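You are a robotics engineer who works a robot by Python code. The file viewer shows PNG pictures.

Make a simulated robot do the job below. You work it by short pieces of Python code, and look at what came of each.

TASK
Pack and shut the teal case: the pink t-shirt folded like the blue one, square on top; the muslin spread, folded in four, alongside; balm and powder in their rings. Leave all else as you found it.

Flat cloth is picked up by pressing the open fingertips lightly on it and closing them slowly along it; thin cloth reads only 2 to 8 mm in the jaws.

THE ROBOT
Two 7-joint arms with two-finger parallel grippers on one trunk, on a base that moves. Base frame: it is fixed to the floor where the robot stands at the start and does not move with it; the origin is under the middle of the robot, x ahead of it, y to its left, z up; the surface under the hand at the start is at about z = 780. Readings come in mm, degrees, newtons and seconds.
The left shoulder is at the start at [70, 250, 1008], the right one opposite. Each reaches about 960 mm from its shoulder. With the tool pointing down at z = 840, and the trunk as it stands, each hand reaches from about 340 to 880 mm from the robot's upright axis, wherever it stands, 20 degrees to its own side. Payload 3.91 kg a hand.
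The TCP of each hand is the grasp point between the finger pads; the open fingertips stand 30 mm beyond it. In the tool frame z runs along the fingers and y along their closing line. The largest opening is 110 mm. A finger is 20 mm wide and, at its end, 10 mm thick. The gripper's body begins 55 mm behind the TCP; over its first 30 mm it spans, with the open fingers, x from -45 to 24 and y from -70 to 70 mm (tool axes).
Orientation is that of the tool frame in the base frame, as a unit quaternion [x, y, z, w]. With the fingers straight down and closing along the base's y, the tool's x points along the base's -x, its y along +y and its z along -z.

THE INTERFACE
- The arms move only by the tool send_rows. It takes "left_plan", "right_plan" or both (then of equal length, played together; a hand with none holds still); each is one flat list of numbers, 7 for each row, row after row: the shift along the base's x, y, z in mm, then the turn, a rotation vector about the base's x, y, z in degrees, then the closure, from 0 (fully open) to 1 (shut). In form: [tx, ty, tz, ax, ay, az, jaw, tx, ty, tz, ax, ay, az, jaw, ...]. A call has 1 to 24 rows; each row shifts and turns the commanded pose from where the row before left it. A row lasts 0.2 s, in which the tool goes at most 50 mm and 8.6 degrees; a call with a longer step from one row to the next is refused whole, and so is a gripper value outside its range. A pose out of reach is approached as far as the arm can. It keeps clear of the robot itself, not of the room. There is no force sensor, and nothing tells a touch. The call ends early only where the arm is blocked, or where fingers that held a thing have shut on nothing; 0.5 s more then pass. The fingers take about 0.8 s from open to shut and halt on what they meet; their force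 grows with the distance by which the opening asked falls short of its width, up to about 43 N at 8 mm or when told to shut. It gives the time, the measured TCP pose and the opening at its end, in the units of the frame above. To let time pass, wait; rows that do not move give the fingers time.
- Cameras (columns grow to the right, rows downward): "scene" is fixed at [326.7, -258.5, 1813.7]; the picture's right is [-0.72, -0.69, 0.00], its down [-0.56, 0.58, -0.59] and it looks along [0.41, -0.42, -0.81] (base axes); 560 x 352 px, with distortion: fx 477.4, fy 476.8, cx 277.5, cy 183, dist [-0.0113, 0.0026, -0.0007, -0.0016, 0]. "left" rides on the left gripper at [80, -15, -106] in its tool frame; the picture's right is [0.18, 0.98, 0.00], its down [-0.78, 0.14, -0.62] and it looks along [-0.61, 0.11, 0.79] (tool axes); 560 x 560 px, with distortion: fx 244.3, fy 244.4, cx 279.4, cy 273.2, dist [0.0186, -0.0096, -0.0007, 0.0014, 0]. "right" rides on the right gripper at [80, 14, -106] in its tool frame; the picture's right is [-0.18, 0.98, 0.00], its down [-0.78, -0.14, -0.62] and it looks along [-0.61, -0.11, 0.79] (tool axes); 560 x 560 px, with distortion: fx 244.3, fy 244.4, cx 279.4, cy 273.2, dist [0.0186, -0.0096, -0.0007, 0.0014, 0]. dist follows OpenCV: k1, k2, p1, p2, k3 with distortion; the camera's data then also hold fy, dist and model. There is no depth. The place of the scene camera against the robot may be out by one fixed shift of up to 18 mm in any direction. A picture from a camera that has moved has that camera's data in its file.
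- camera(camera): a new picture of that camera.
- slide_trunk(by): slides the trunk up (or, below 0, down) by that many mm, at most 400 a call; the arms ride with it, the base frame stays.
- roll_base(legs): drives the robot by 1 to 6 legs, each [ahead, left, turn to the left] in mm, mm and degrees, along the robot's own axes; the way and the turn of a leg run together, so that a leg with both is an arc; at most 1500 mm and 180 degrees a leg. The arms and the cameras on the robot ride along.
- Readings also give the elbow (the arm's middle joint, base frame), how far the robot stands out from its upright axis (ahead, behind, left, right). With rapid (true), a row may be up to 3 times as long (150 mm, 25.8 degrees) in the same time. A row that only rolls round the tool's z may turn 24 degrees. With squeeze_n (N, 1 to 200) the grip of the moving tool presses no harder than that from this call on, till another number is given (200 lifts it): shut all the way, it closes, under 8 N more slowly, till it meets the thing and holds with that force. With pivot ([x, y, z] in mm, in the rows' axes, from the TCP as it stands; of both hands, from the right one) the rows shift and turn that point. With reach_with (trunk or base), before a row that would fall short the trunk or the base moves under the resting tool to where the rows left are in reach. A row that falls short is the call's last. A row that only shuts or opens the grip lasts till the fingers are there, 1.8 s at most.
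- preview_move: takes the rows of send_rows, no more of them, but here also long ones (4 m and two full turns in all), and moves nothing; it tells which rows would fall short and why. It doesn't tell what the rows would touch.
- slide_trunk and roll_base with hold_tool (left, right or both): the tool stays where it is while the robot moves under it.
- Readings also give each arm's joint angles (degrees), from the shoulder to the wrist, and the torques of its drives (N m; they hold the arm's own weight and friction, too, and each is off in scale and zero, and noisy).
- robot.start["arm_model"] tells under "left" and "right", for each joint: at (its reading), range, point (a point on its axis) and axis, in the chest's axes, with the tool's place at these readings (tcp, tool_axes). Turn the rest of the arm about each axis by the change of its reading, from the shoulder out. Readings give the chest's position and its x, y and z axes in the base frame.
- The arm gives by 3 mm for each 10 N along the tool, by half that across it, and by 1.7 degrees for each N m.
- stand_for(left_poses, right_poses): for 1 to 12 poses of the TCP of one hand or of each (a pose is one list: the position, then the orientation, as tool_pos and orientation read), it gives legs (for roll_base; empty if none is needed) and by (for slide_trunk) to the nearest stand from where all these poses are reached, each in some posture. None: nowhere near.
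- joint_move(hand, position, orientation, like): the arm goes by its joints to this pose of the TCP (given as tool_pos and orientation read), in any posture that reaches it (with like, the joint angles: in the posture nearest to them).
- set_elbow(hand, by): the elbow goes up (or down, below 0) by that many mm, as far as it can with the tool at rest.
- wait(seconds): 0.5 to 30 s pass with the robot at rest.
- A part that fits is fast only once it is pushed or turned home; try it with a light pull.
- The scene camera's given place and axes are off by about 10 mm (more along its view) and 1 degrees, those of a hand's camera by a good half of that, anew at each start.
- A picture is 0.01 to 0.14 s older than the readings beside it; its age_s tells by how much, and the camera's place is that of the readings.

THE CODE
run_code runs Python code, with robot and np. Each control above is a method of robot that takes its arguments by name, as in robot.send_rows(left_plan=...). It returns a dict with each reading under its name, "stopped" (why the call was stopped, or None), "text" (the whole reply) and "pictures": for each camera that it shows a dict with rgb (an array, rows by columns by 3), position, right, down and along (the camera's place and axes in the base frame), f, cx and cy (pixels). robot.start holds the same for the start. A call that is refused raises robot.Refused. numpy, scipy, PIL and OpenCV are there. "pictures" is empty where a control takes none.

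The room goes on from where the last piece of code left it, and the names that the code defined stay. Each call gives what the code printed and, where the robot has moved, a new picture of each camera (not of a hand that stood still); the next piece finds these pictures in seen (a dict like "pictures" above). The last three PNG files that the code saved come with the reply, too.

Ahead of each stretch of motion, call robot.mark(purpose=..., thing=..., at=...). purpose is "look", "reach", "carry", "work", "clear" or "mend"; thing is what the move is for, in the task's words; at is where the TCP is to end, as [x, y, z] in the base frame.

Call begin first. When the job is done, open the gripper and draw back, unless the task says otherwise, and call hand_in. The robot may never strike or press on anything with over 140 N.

Request:
begin()

```text
The code runs in /workdir/runs/start0.
time: 0.0
left_tool_pos: [500.4, -30.1, 1091.2]
left_orientation: [-0.002, 1.0, -0.002, 0.003]
left_opening: 110.0
left_joint angles: [122.8, 13.7, -89.9, 89.0, -58.5, 97.6, -102.2]
left_joint torques: [21.69, 1.39, 10.44, -2.58, -0.2, 0.0, 0.05]
left_elbow: [400.9, 325.1, 1221.0]
right_tool_pos: [362.9, -470.8, 1184.9]
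right_orientation: [-0.004, 1.0, -0.003, 0.001]
right_opening: 110.0
right_joint angles: [15.4, 127.8, 13.1, 101.9, -46.1, 107.3, -162.3]
right_joint torques: [5.51, 14.75, 7.09, -5.41, -0.04, -0.01, 0.09]
right_elbow: [22.9, -562.9, 1252.8]
trunk travel left (down, up): [-443.0, 497.0]
robot x, y, heading: [1.6, -3.9, 0.3]
stands out: [550.0, 290.0, 390.0, 650.0]
chest position: [2.9, -1.5, 1007.7]
chest axes: [[1.0, 0.0, -0.0028], [0.0, 1.0, 0.0016], [0.0028, -0.0016, 1.0]]
at 0 s; pictures: scene, right, left
```

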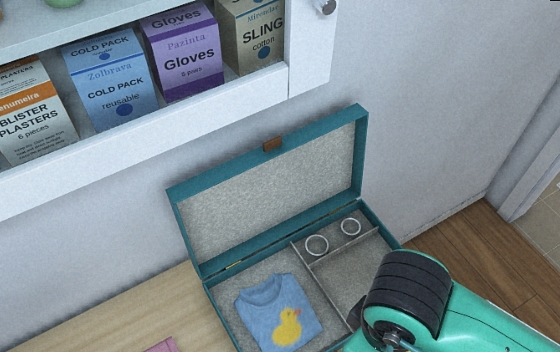

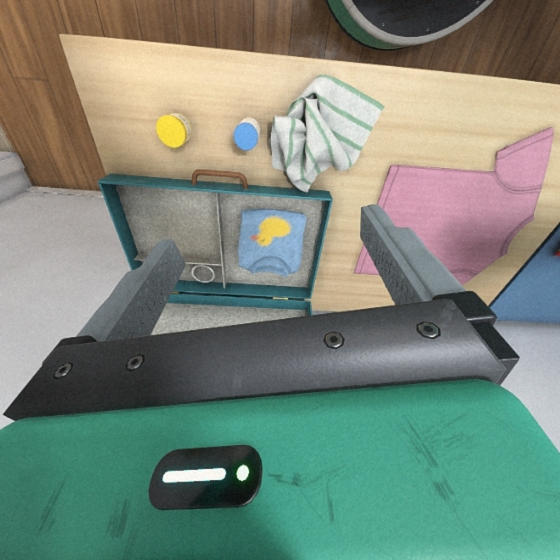

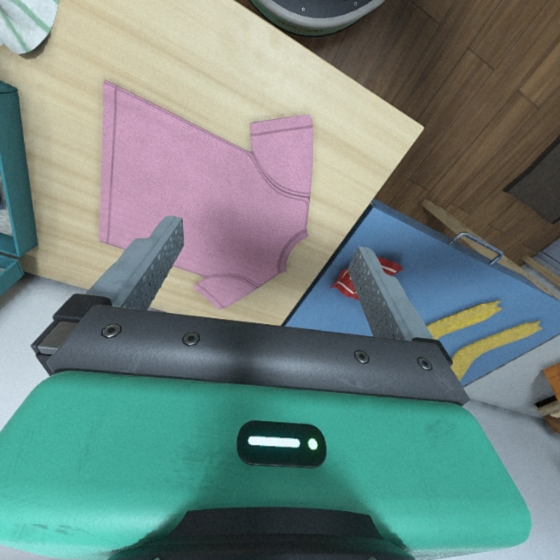

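```python
import numpy as np, cv2, json
from PIL import Image
s=robot.start
for k,v in s.items():
    if k not in('pictures',):
        print(k, ':', str(v)[:2500])
for c,p in s['pictures'].items():
    print(c,{k:(v if k!='rgb' else v.shape) for k,v in p.items()})
import os; print(os.listdir('.'))
for c,p in s['pictures'].items():
    im=Image.fromarray(p['rgb']); im=im.resize((im.width*2,im.height*2),Image.LANCZOS); im.save(f'{c}_0.png')
```

```text
stopped : None
text : time: 0.0
left_tool_pos: [500.4, -30.1, 1091.2]
left_orientation: [-0.002, 1.0, -0.002, 0.003]
left_opening: 110.0
left_joint angles: [122.8, 13.7, -89.9, 89.0, -58.5, 97.6, -102.2]
left_joint torques: [21.69, 1.39, 10.44, -2.58, -0.2, 0.0, 0.05]
left_elbow: [400.9, 325.1, 1221.0]
right_tool_pos: [362.9, -470.8, 1184.9]
right_orientation: [-0.004, 1.0, -0.003, 0.001]
right_opening: 110.0
right_joint angles: [15.4, 127.8, 13.1, 101.9, -46.1, 107.3, -162.3]
right_joint torques: [5.51, 14.75, 7.09, -5.41, -0.04, -0.01, 0.09]
right_elbow: [22.9, -562.9, 1252.8]
trunk travel left (down, up): [-443.0, 497.0]
robot x, y, heading: [1.6, -3.9, 0.3]
stands out: [550.0, 290.0, 390.0, 650.0]
chest position: [2.9, -1.5, 1007.7]
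chest axes: [[1.0, 0.0, -0.0028], [0.0, 1.0, 0.0016], [0.0028, -0.0016, 1.0]]
time : 0.0
left_tool_pos : [500.4, -30.1, 1091.2]
left_orientation : [-0.002, 1.0, -0.002, 0.003]
left_opening : 110.0
left_joint angles : [122.8, 13.7, -89.9, 89.0, -58.5, 97.6, -102.2]
left_joint torques : [21.69, 1.39, 10.44, -2.58, -0.2, 0.0, 0.05]
left_elbow : [400.9, 325.1, 1221.0]
right_tool_pos : [362.9, -470.8, 1184.9]
right_orientation : [-0.004, 1.0, -0.003, 0.001]
right_opening : 110.0
right_joint angles : [15.4, 127.8, 13.1, 101.9, -46.1, 107.3, -162.3]
right_joint torques : [5.51, 14.75, 7.09, -5.41, -0.04, -0.01, 0.09]
right_elbow : [22.9, -562.9, 1252.8]
trunk travel left (down, up) : [-443.0, 497.0]
robot x, y, heading : [1.6, -3.9, 0.3]
stands out : [550.0, 290.0, 390.0, 650.0]
chest position : [2.9, -1.5, 1007.7]
chest axes : [[1.0, 0.0, -0.0028], [0.0, 1.0, 0.0016], [0.0028, -0.0016, 1.0]]
arm_model : {'left': {'at': [122.75, 13.72, -89.85, 88.99, -58.48, 97.61, -102.2], 'range': [[-66.0, 170.0], [-23.0, 147.0], [-147.0, 147.0], [2.0, 144.0], [-164.0, 164.0], [-115.0, 115.0], [-172.0, 172.0]], 'point': [[67.2, 176.0, 0.2], [67.2, 251.6, 0.1], [165.1, 280.1, 63.4], [397.4, 327.3, 213.8], [438.7, 217.9, 241.0], [492.1, -25.3, 276.7], [492.7, -25.7, 221.7]], 'axis': [[0.0, -1.0, 0.0016], [-0.5433, 0.0013, 0.8395], [-0.8156, -0.2379, -0.5275], [0.5438, -0.0038, -0.8392], [-0.212, 0.9669, -0.1418], [0.9765, 0.2154, 0.0088], [-0.0107, 0.0074, 0.9999]], 'slides': [False, False, False, False, False, False, False], 'tcp': [494.1, -26.7, 86.7], 'tool_axes': [[-0.9999, -0.0041, -0.0106], [-0.004, 1.0, -0.0074], [0.0107, -0.0074, -0.9999]]}, 'right': {'at': [15.35, 127.79, 13.09, 101.91, -46.09, 107.26, -162.32], 'range': [[-66.0, 170.0], [-23.0, 147.0], [-147.0, 147.0], [2.0, 144.0], [-164.0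, 164.0], [-115.0, 115.0], [-172.0, 172.0]], 'point': [[67.2, -172.8, 0.8], [67.2, -248.4, 0.9], [47.5, -343.1, 71.9], [19.4, -561.3, 246.3], [127.1, -540.8, 295.3], [354.9, -465.4, 371.1], [355.3, -465.9, 316.1]], 'axis': [[0.0, -1.0, 0.0016], [-0.9636, -0.0004, -0.2675], [-0.1639, -0.7893, 0.5917], [-0.4242, 0.598, 0.6801], [0.9053, 0.2994, 0.3013], [-0.3111, 0.9503, -0.0098], [0.0077, -0.0078, -0.9999]], 'slides': [False, False, False, False, False, False, False], 'tcp': [356.3, -466.9, 181.1], 'tool_axes': [[-0.9999, -0.0077, -0.0076], [-0.0077, 0.9999, -0.0079], [0.0077, -0.0078, -0.9999]]}}
scene {'position': array([ 326.7, -258.5, 1813.7]), 'right': array([-0.7192, -0.6948,  0.    ]), 'down': array([-0.563 ,  0.5829, -0.5859]), 'along': array([ 0.407 , -0.4214, -0.8104]), 'f': 477.4, 'cx': 277.5, 'cy': 183.0, 'fy': 476.8, 'dist': array([-0.0113,  0.0026, -0.0007, -0.0016,  0.    ]), 'model': 'radial', 'age_s': 0.068, 'rgb': (352, 560, 3)}
right {'position': array([ 282.6, -456.8, 1290.4]), 'right': array([ 0.1704,  0.9853, -0.0038]), 'down': array([ 0.7755, -0.1318,  0.6175]), 'along': array([ 0.6079, -0.1082, -0.7866]), 'f': 244.3, 'cx': 279.4, 'cy': 273.2, 'fy': 244.4, 'dist': array([ 0.0186, -0.0096, -0.0007,  0.0014,  0.    ]), 'model': 'radial', 'age_s': 0.025, 'rgb': (560, 560, 3)}
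left {'position': array([ 418.9,  -44.1, 1197.1]), 'right': array([-0.1821,  0.9833, -0.0045]), 'down': array([0.7721, 0.1458, 0.6186]), 'along': array([ 0.6089,  0.1092, -0.7857]), 'f': 244.3, 'cx': 279.4, 'cy': 273.2, 'fy': 244.4, 'dist': array([ 0.0186, -0.0096, -0.0007,  0.0014,  0.    ]), 'model': 'radial', 'age_s': 0.018, 'rgb': (560, 560, 3)}
['now.json', '.link', '.new', '.mark', '.shown', 'printed.txt', 'pics']
at 0 s; pictures: scene_0.png, right_0.png, left_0.png
```

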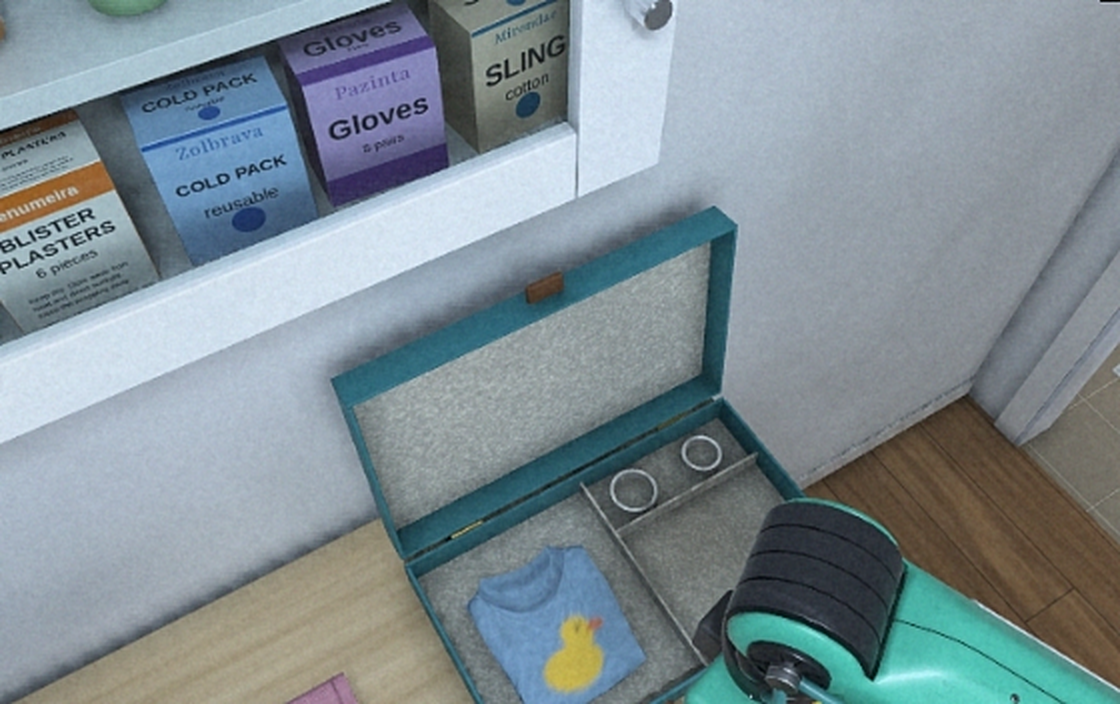

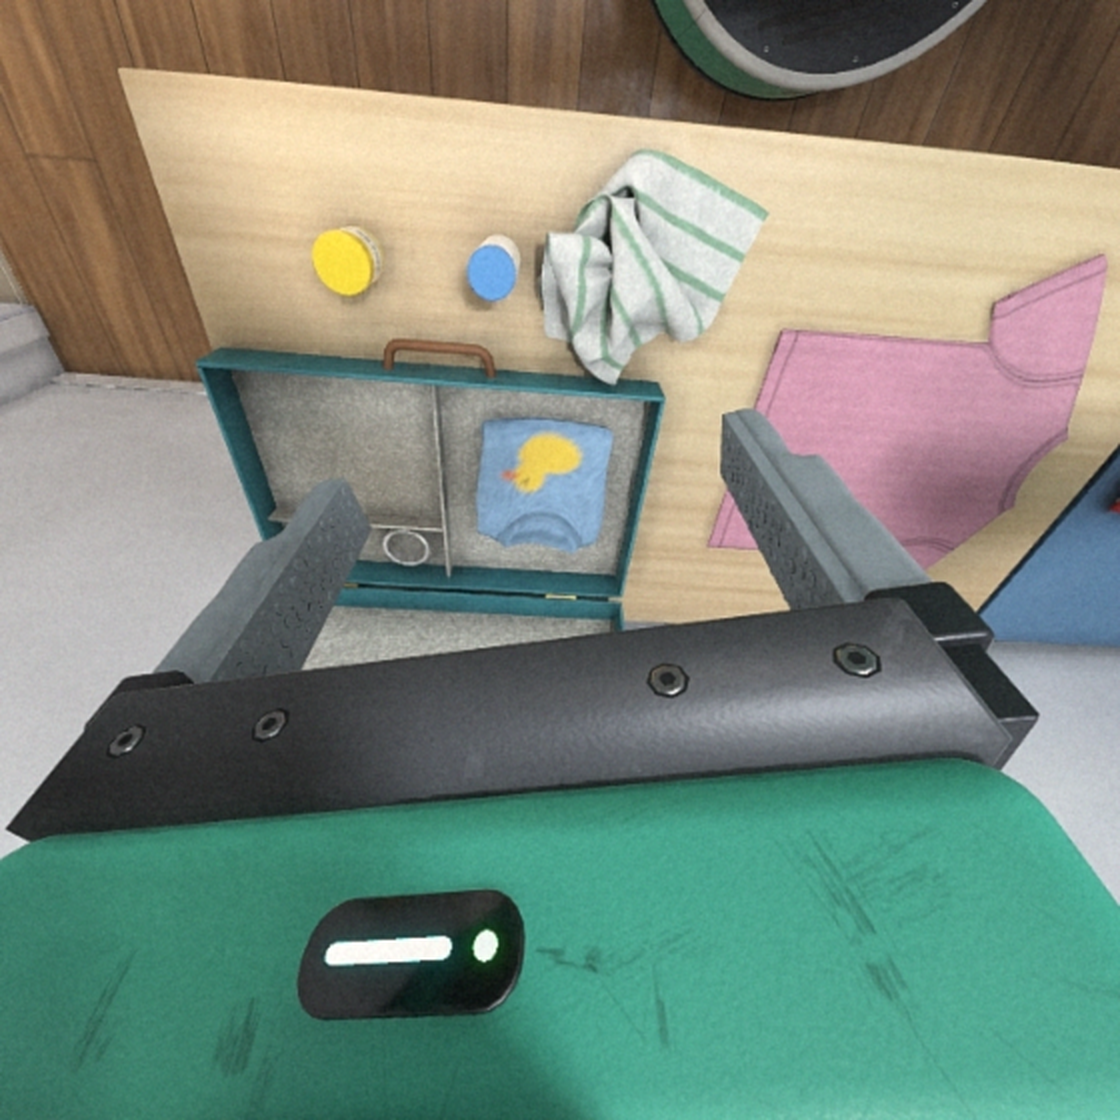

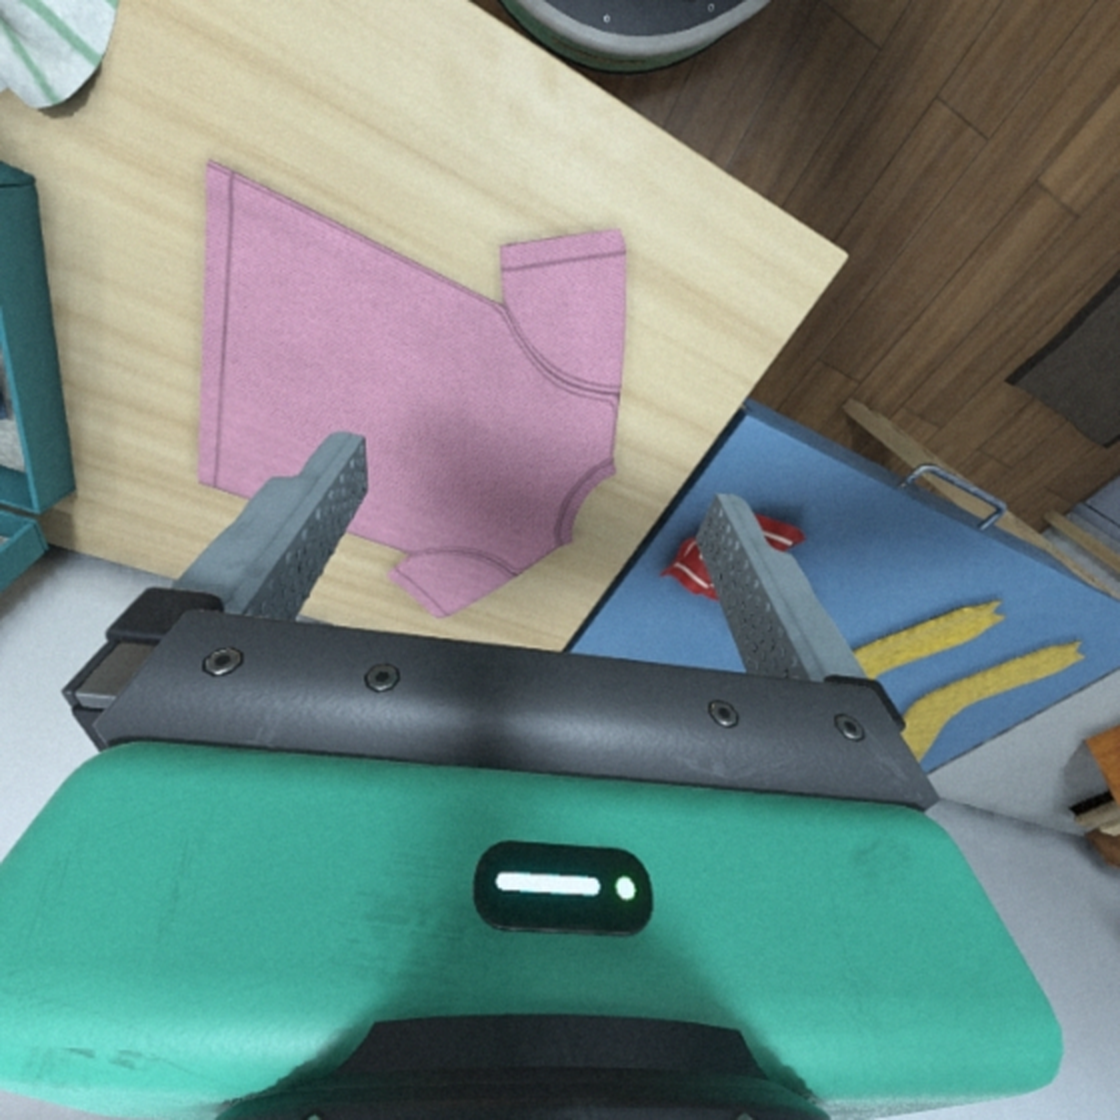

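```python
from scipy.spatial.transform import Rotation as R
from PIL import ImageDraw
def Kof(p): return np.array([[p['f'],0,p['cx']],[0,p.get('fy',p['f']),p['cy']],[0,0,1.]])
def Rof(p):
    M=np.array([p['right'],p['down'],p['along']],float); u,_,vt=np.linalg.svd(M); return u@vt
def proj(p,X):
    X=np.asarray(X,float); sh=X.shape[:-1]
    Xc=(X.reshape(-1,3)-p['position'])@Rof(p).T
    z=Xc[:,2]; x=Xc[:,0]/z; y=Xc[:,1]/z
    k1,k2,p1,p2,k3=p['dist']; r2=x*x+y*y; rad=1+k1*r2+k2*r2**2+k3*r2**3
    xd=x*rad+2*p1*x*y+p2*(r2+2*x*x); yd=y*rad+p1*(r2+2*y*y)+2*p2*x*y
    uv=np.stack([p['f']*xd+p['cx'],p.get('fy',p['f'])*yd+p['cy']],-1)
    uv[(z<1)|(r2>4.5)]=-1000
    return uv.reshape(sh+(2,))
def ray(p,u,v):
    n=cv2.undistortPoints(np.array([[[u,v]]],float),Kof(p),np.array(p['dist'],float))[0,0]
    d=Rof(p).T@np.array([n[0],n[1],1.]); return d/np.linalg.norm(d)
def bp(p,u,v,z):
    d=ray(p,u,v); o=np.array(p['position'],float); return o+d*(z-o[2])/d[2]
def tri(obs):
    A=np.zeros((3,3));b=np.zeros(3)
    for p,u,v in obs:
        d=ray(p,u,v);M=np.eye(3)-np.outer(d,d);A+=M;b+=M@p['position']
    X=np.linalg.solve(A,b)
    return X,[np.round(proj(p,X)-[u,v],1) for p,u,v in obs]
def ortho(p,z,xr,yr,sc=1.5,grid=50,name=None):
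    # top view: up = +x, left = +y
    H=int((xr[1]-xr[0])*sc);W=int((yr[1]-yr[0])*sc)
    xs=xr[1]-(np.arange(H)+.5)/sc; ys=yr[1]-(np.arange(W)+.5)/sc
    X,Y=np.meshgrid(xs,ys,indexing='ij')
    uv=proj(p,np.stack([X,Y,np.full_like(X,z)],-1)).astype(np.float32)
    img=cv2.remap(p['rgb'],uv[...,0],uv[...,1],cv2.INTER_CUBIC)
    if name is None: return img
    im=Image.fromarray(img).convert('RGBA'); ov=Image.new('RGBA',im.size,(0,0,0,0)); d=ImageDraw.Draw(ov)
    if grid:
        for x in range(int(np.ceil(xr[0]/grid))*grid,int(xr[1])+1,grid):
            r=(xr[1]-x)*sc; d.line([(0,r),(W,r)],fill=(0,0,0,55)); d.text((2,r-11),str(x),fill=(255,0,0,255))
        for y in range(int(np.ceil(yr[0]/grid))*grid,int(yr[1])+1,grid):
            c=(yr[1]-y)*sc; d.line([(c,0),(c,H)],fill=(0,0,0,55)); d.text((c+2,2),str(y),fill=(255,0,0,255))
    Image.alpha_composite(im,ov).convert('RGB').save(name); return img
def crop(p,box,k,name):
    im=Image.fromarray(p['rgb']).crop(box); im=im.resize((int(im.width*k),int(im.height*k)),Image.BICUBIC)
    d=ImageDraw.Draw(im); st=10 if k>=5 else 20
    for u in range(int(np.ceil(box[0]/st))*st,box[2],st):
        c=(u-box[0]+.5)*k; d.line([(c,0),(c,6)],fill=(255,0,0)); d.text((c+2,6),str(u),fill=(255,0,0))
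    for v in range(int(np.ceil(box[1]/st))*st,box[3],st):
        c=(v-box[1]+.5)*k; d.line([(0,c),(6,c)],fill=(255,0,0)); d.text((8,c-5),str(v),fill=(255,0,0))
    im.save(name)
P0=robot.start['pictures']
ortho(P0['right'],780,(200,950),(-900,300),1.1,name='o_r.png')
ortho(P0['left'],780,(200,950),(-500,400),1.3,name='o_l.png')
ortho(P0['scene'],780,(400,1100),(-1000,0),1.3,name='o_s.png')
```

```text
at 0 s; pictures: o_r.png, o_l.png, o_s.png
```

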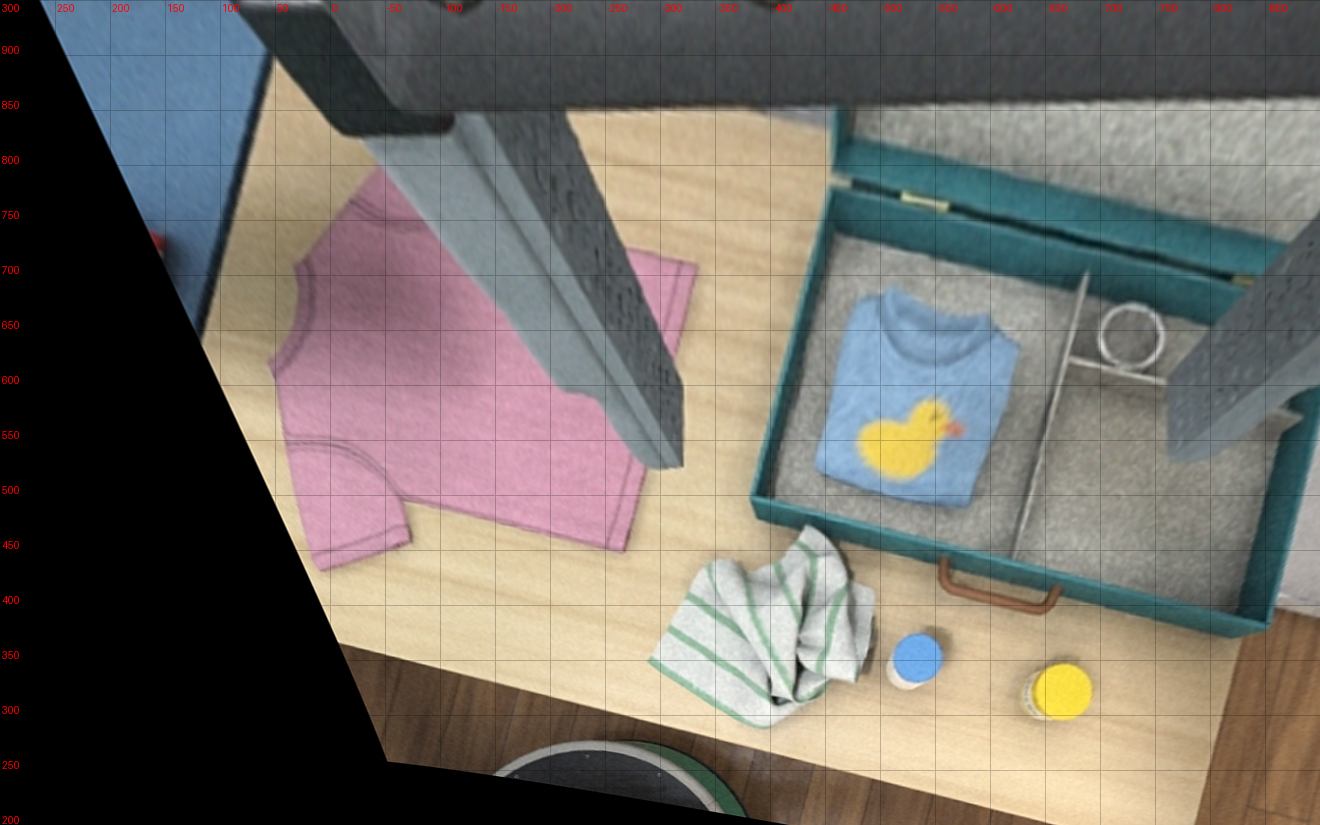

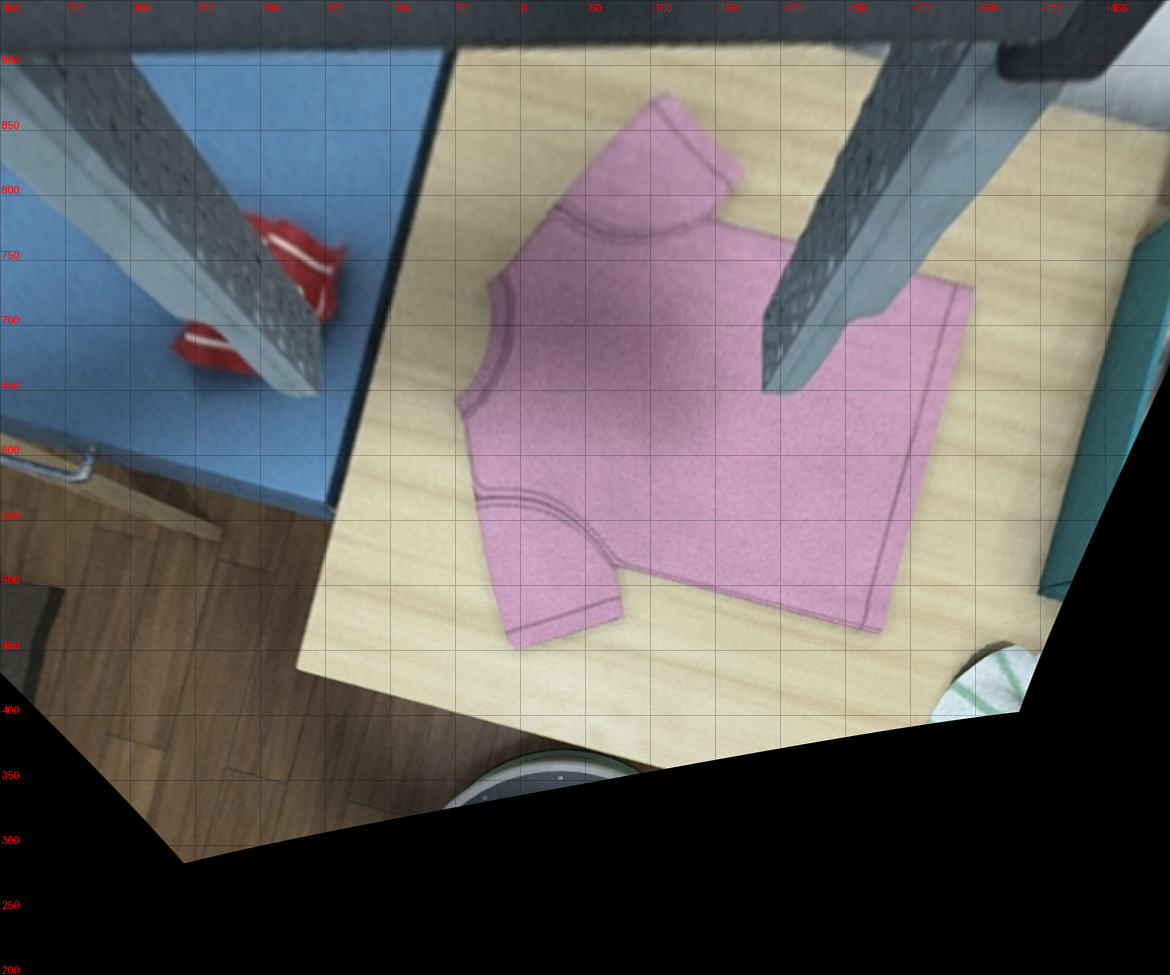

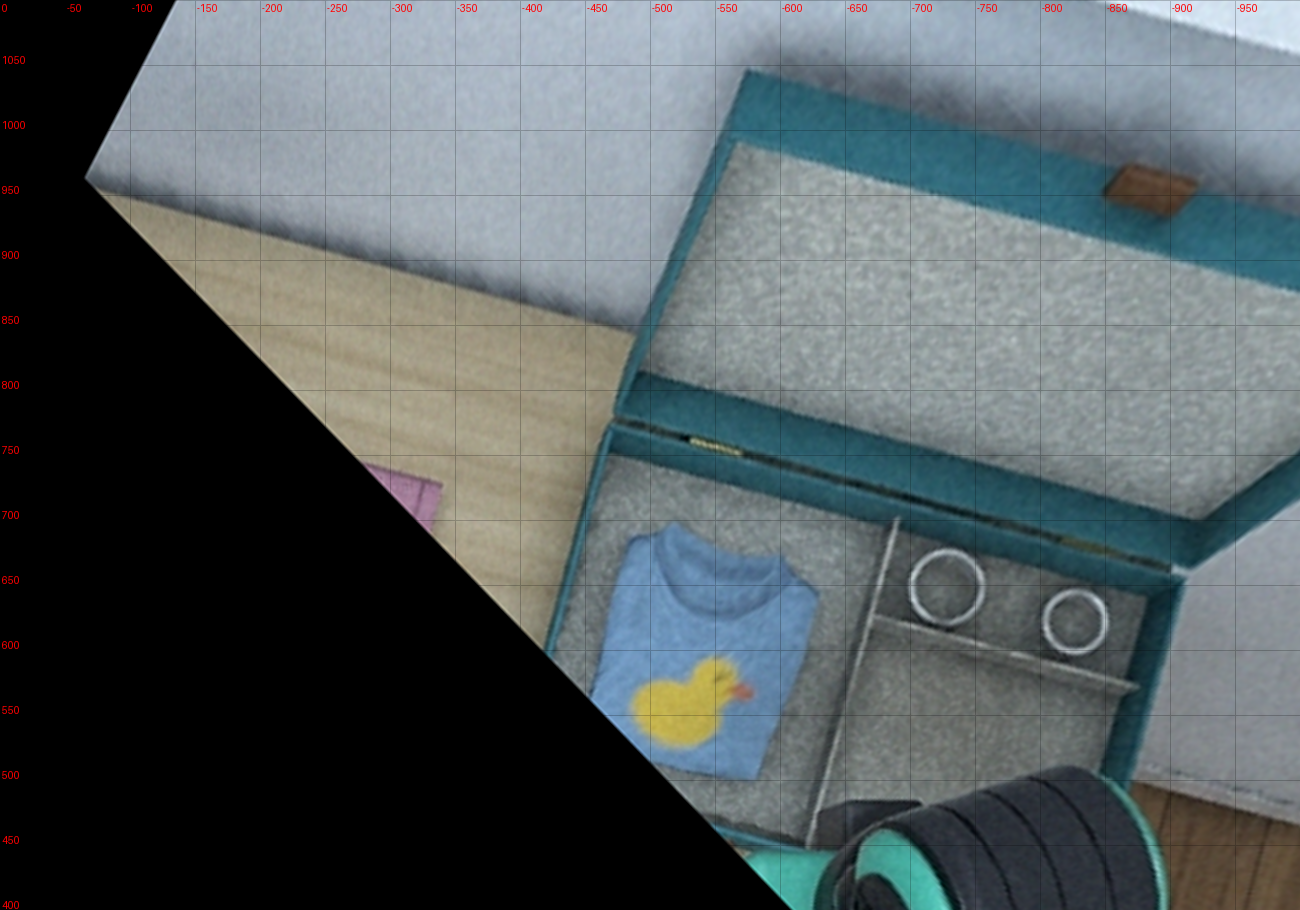

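```python
crop(P0['right'],(90,160,350,340),5,'c1.png')
crop(P0['right'],(140,60,400,210),5,'c2.png')
crop(P0['scene'],(150,90,420,352),4.5,'c3.png')
```

```text
at 0 s; pictures: c1.png, c2.png, c3.png
```

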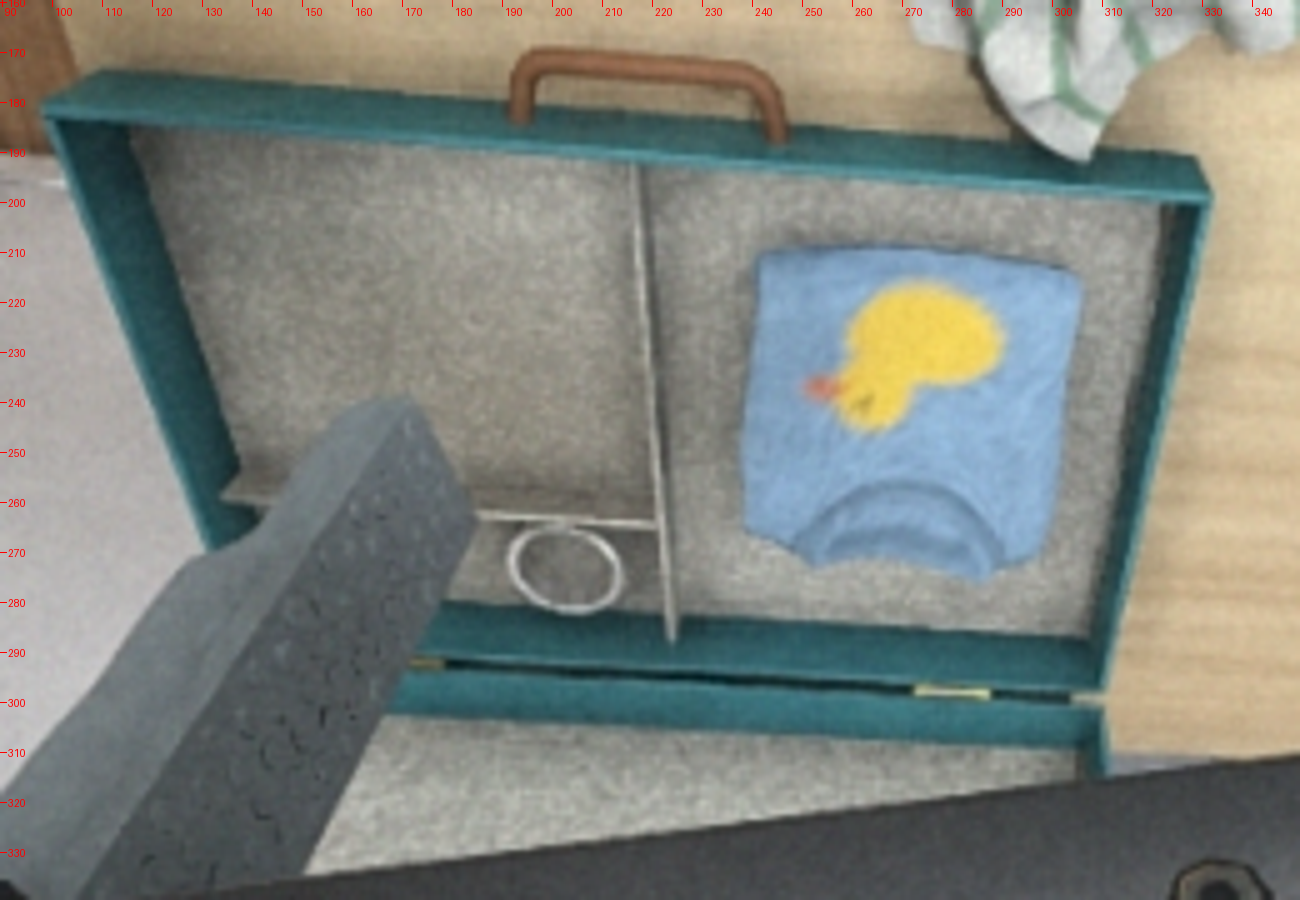

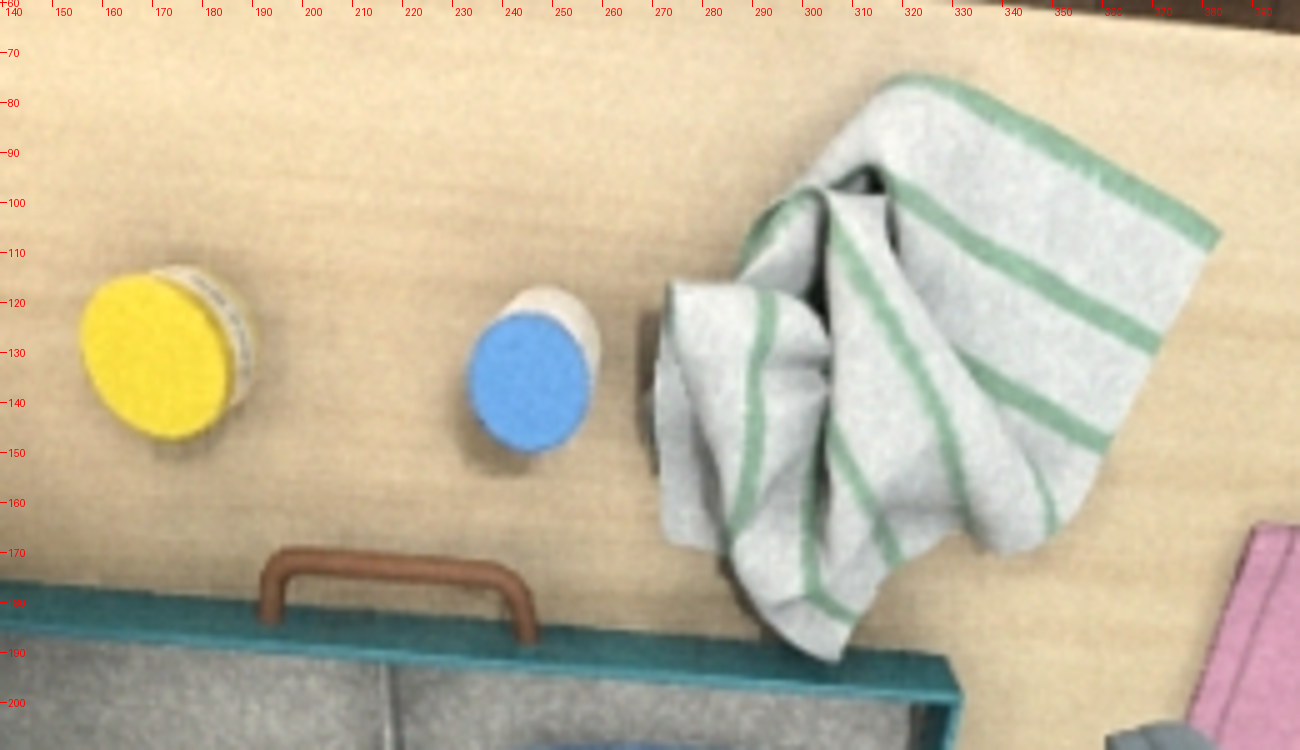

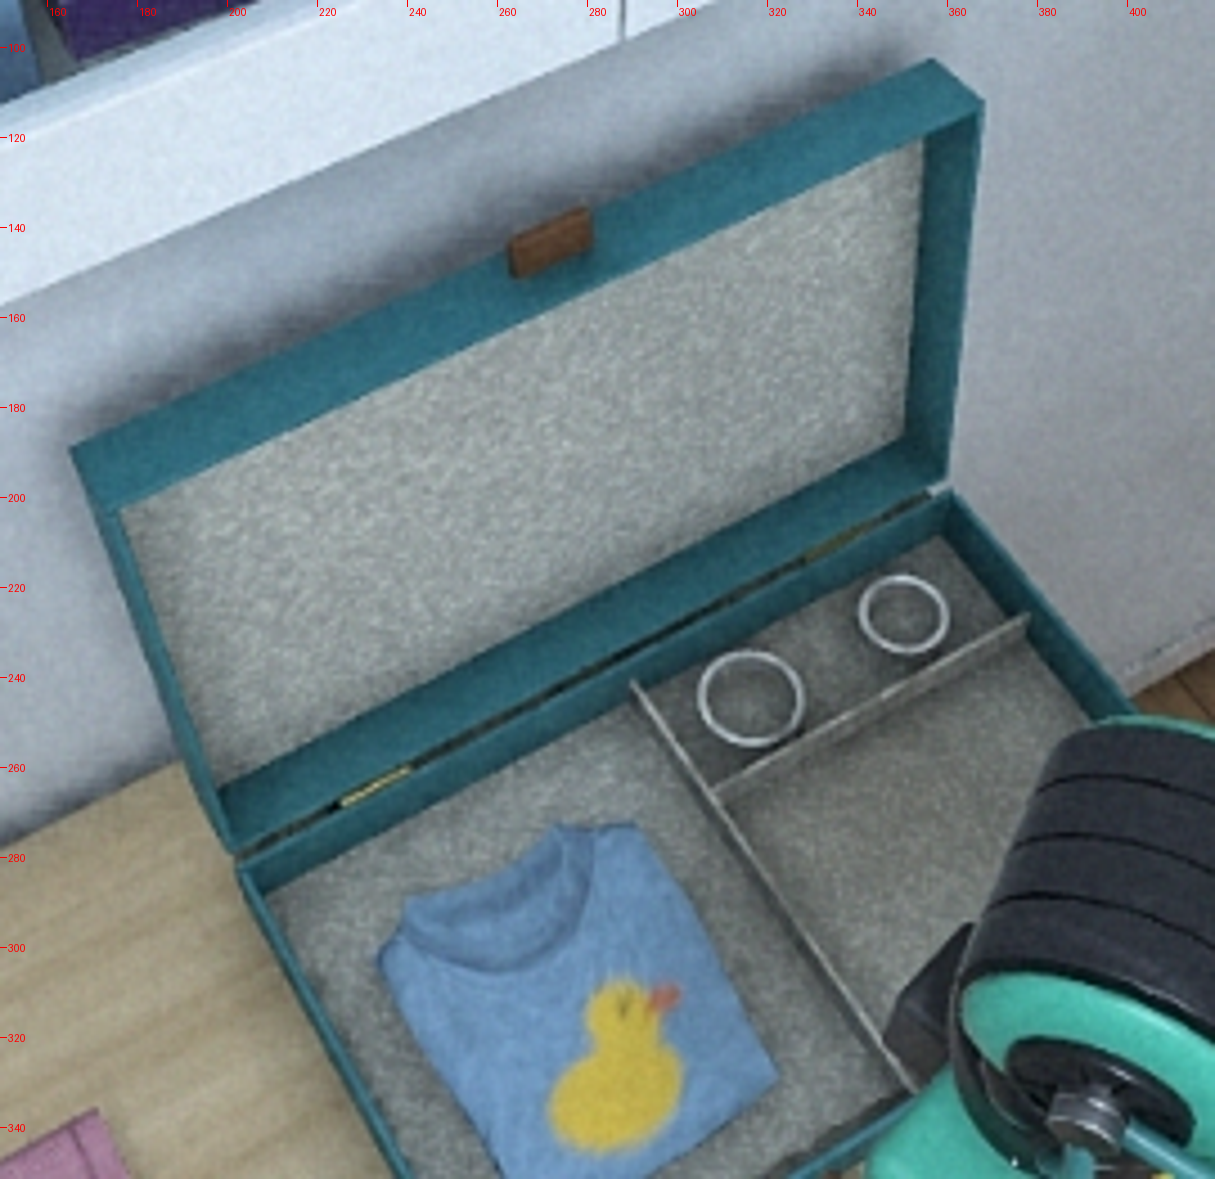

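```python
L,Rr,S=P0['left'],P0['right'],P0['scene']
def h(u,v): return (u/2-0.25,v/2-0.25)
# table front edge
a=bp(L,*h(848,257),780); b=bp(L,*h(470,0),780); c=bp(L,*h(566,650),780)
print('L front',a,b,np.degrees(np.arctan2(*(a-b)[[1,0]]))-90,'side',np.degrees(np.arctan2(*(c-a)[[1,0]])))
a2=bp(Rr,*h(1119,169),780); b2=bp(Rr,*h(119,68),780)
print('R front',a2,b2,np.degrees(np.arctan2(*(a2-b2)[[1,0]]))-90)
a3=bp(S,*h(5,703),780); b3=bp(S,*h(380,519),780)
print('S back',a3,b3,np.degrees(np.arctan2(*(a3-b3)[[1,0]]))-90)
for nm,l,r in [('hem near',(209,161),(782,329)),('hem far',(199,483),(708,547)),('armpit',(504,306),(990,343)),('slv1',(500,245),(993,302)),('slv2',(620,229),(1103,254)),('neck',(614,470),(1067,433))]:
    print(nm,tri([(L,*h(*l)),(Rr,*h(*r))]))
TH=np.radians(-13.8); U=np.array([np.cos(TH),np.sin(TH),0]); V=np.array([-np.sin(TH),np.cos(TH),0])
def T(X): X=np.asarray(X,float); return np.stack([X@U,X@V,X[...,2]],-1)
def B(t): t=np.asarray(t,float); return t[...,0:1]*U+t[...,1:2]*V+t[...,2:3]*np.array([0,0,1.])
np.set_printoptions(precision=1,suppress=True)
print('front',T(a),T(b),T(a2),T(b2),'back',T(a3),T(b3))
# cabinet
for uu in (740,780,820,860):
    out=[]
    for px in [(0,220),(289,98),(330,82),(286,62),(326,7)]:
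        d=ray(S,*px); o=S['position']; t=(uu-o@U)/(d@U); out.append(T(o+t*d))
    print(uu,out)
# base outline
for z in (0,100,200,300): print('base',z,[bp(Rr,*h(*q),z) for q in [(700,50),(790,90),(900,70),(980,10)]])
# case
for nm,s_,r in [('hingeL',(202.5,281),(310,297)),('div',(290,241),(223.5,287.5)),('ring',(316.5,244.5),(202.5,273)),('T',(307.5,266),(221,264.5)),('divR',(378,227),(133.5,258.5)),('neckL',(240,289),(286,275)),('neckR',(273.5,273),(252,273)),('blueFR',(322.5,328.5),(241.5,210))]:
    X,e=tri([(S,*s_),(Rr,*r)]); print(nm,T(X),e)
```

```text
L front [436.98740526 172.45571725 780.        ] [ 358.44721865 -109.95542866  780.        ] -15.541559199199412 side -14.16122261337222
R front [365.84493303  -7.6224896  780.        ] [ 170.91564127 -776.49395604  780.        ] -14.226253164383053
S back [959.35078654 -69.08897979 780.        ] [ 840.18004526 -487.67363288  780.        ] -15.891614028960987
hem near (array([ 454.0875012 , -270.18938992,  786.02231961]), [array([ 0.8, -7.6]), array([-1.1,  4.9])])
hem far (array([ 709.85776211, -335.66385186,  792.98925677]), [array([ 1. , -4.2]), array([0.2, 3.1])])
armpit (array([503.70596763, -69.57247348, 786.56116253]), [array([ 2.2, -6.7]), array([-2.1,  5.3])])
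slv1 (array([465.77731995, -77.1931757 , 781.67709309]), [array([ 2.3, -7.1]), array([-2.5,  5.5])])
slv2 (array([440.50304342,   6.20911832, 779.84649877]), [array([ 3.5, -7.6]), array([-3.8,  6.2])])
neck (array([620.68512874,  46.63714358, 790.57908439]), [array([ 2. , -6.2]), array([-1.1,  5.5])])
front [383.2 271.7 780. ] [374.3 -21.3 780. ] [357.1  79.9 780. ] [ 351.2 -713.3  780. ] back [948.1 161.7 780. ] [ 932.3 -273.2  780. ]
740 [array([ 740. ,  -70.5, 1402.8]), array([ 740. , -417.4, 1392.5]), array([ 740. , -481.1, 1388.3]), array([ 740. , -412. , 1451.9]), array([ 740. , -463. , 1505.1])]
780 [array([ 780. ,  -59.1, 1357.3]), array([ 780. , -444.5, 1345.9]), array([ 780. , -515.2, 1341.2]), array([ 780. , -438.5, 1411.8]), array([ 780. , -495.1, 1470.9])]
820 [array([ 820. ,  -47.7, 1311.8]), array([ 820. , -471.6, 1299.2]), array([ 820. , -549.3, 1294.1]), array([ 820. , -464.9, 1371.7]), array([ 820. , -527.3, 1436.8])]
860 [array([ 860. ,  -36.3, 1266.2]), array([ 860. , -498.6, 1252.6]), array([ 860. , -583.4, 1246.9]), array([ 860. , -491.4, 1331.7]), array([ 860. , -559.4, 1402.6])]
base 0 [array([ 170. , -178.8,    0. ]), array([255.2,  -8.5,   0. ]), array([261.3, 192.7,   0. ]), array([200.1, 316.9,  -0. ])]
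base 100 [array([ 178.7, -200.3,  100. ]), array([257.3, -43.2, 100. ]), array([263. , 142.3, 100. ]), array([206.5, 256.9, 100. ])]
base 200 [array([ 187.4, -221.9,  200. ]), array([259.5, -78. , 200. ]), array([264.6,  92. , 200. ]), array([212.9, 197. , 200. ])]
base 300 [array([ 196.1, -243.4,  300. ]), array([ 261.6, -112.7,  300. ]), array([266.3,  41.7, 300. ]), array([219.3, 137. , 300. ])]
hingeL [ 851.9 -266.   798.8] [array([-1.3,  3. ]), array([-2.1,  1.5])]
div [ 846.2 -503.   779.1] [array([-0.2,  0.2]), array([-0.2,  0.1])]
ring [ 809.5 -559.   764.9] [array([ 0.1, -0.1]), array([ 0.2, -0. ])]
T [ 769.2 -503.8  775.1] [array([ 0.1, -0.1]), array([ 0.1, -0. ])]
divR [ 757.4 -712.2  788.3] [array([ 1.7, -0.5]), array([2. , 0.3])]
neckL [ 804.8 -335.2  764.4] [array([-1. ,  2.3]), array([-1.7,  1.1])]
neckR [ 799.6 -425.7  766.4] [array([-0.4,  0.6]), array([-0.6,  0.3])]
blueFR [ 634.4 -454.4  734.9] [array([-0.5,  1.1]), array([-0.9,  0.6])]
at 0 s; pictures: none, as the robot has not moved
```

```python
def pose(r,hand): return np.array(r[hand+'_tool_pos'],float), R.from_quat(r[hand+'_orientation'])
for hand in ('left','right'):
    p=P0[hand]; t,q=pose(robot.start,hand)
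    print(hand,'cam in tool',q.inv().apply(p['position']-t)); 
    with np.printoptions(precision=4): print(q.inv().apply(Rof(p)))
    pts=np.array([[x,y,30] for y in (-65,-55,55,65) for x in (10,-10)],float)
    print(np.c_[pts,proj(p,q.apply(pts)+t)])
def two(p,b1,b2,k,name):
    crop(p,b1,k,'t1.png');crop(p,b2,k,'t2.png');a=Image.open('t1.png');b=Image.open('t2.png')
    im=Image.new('RGB',(a.width+b.width,max(a.height,b.height)));im.paste(a,(0,0));im.paste(b,(a.width,0));os.remove('t1.png');os.remove('t2.png');im.save(name)
two(P0['left'],(135,205,205,275),(335,235,405,305),9,'fl.png')
two(P0['right'],(130,225,200,295),(350,195,420,265),9,'fr.png')
```

```text
left cam in tool [  80.9  -14.1 -106.3]
[[ 0.1782  0.984  -0.0005]
 [-0.7763  0.1402 -0.6145]
 [-0.6046  0.1099  0.7889]]
[[ 10.  -65.   30.  173.2 212.5]
 [-10.  -65.   30.  175.9 241.4]
 [ 10.  -55.   30.  190.6 215.3]
 [-10.  -55.   30.  191.9 243.9]
 [ 10.   55.   30.  365.2 243.6]
 [-10.   55.   30.  353.9 268.1]
 [ 10.   65.   30.  379.9 246. ]
 [-10.   65.   30.  367.6 270.2]]
right cam in tool [  80.    14.  -105.7]
[[-0.1783  0.984  -0.0018]
 [-0.7756 -0.1417 -0.6151]
 [-0.6055 -0.1083  0.7885]]
[[ 10.  -65.   30.  177.9 245.2]
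 [-10.  -65.   30.  190.4 269.6]
 [ 10.  -55.   30.  192.6 242.8]
 [-10.  -55.   30.  204.1 267.5]
 [ 10.   55.   30.  368.5 213.8]
 [-10.   55.   30.  367.1 242.7]
 [ 10.   65.   30.  386.1 210.9]
 [-10.   65.   30.  383.3 240.2]]
at 0 s; pictures: fl.png, fr.png
```

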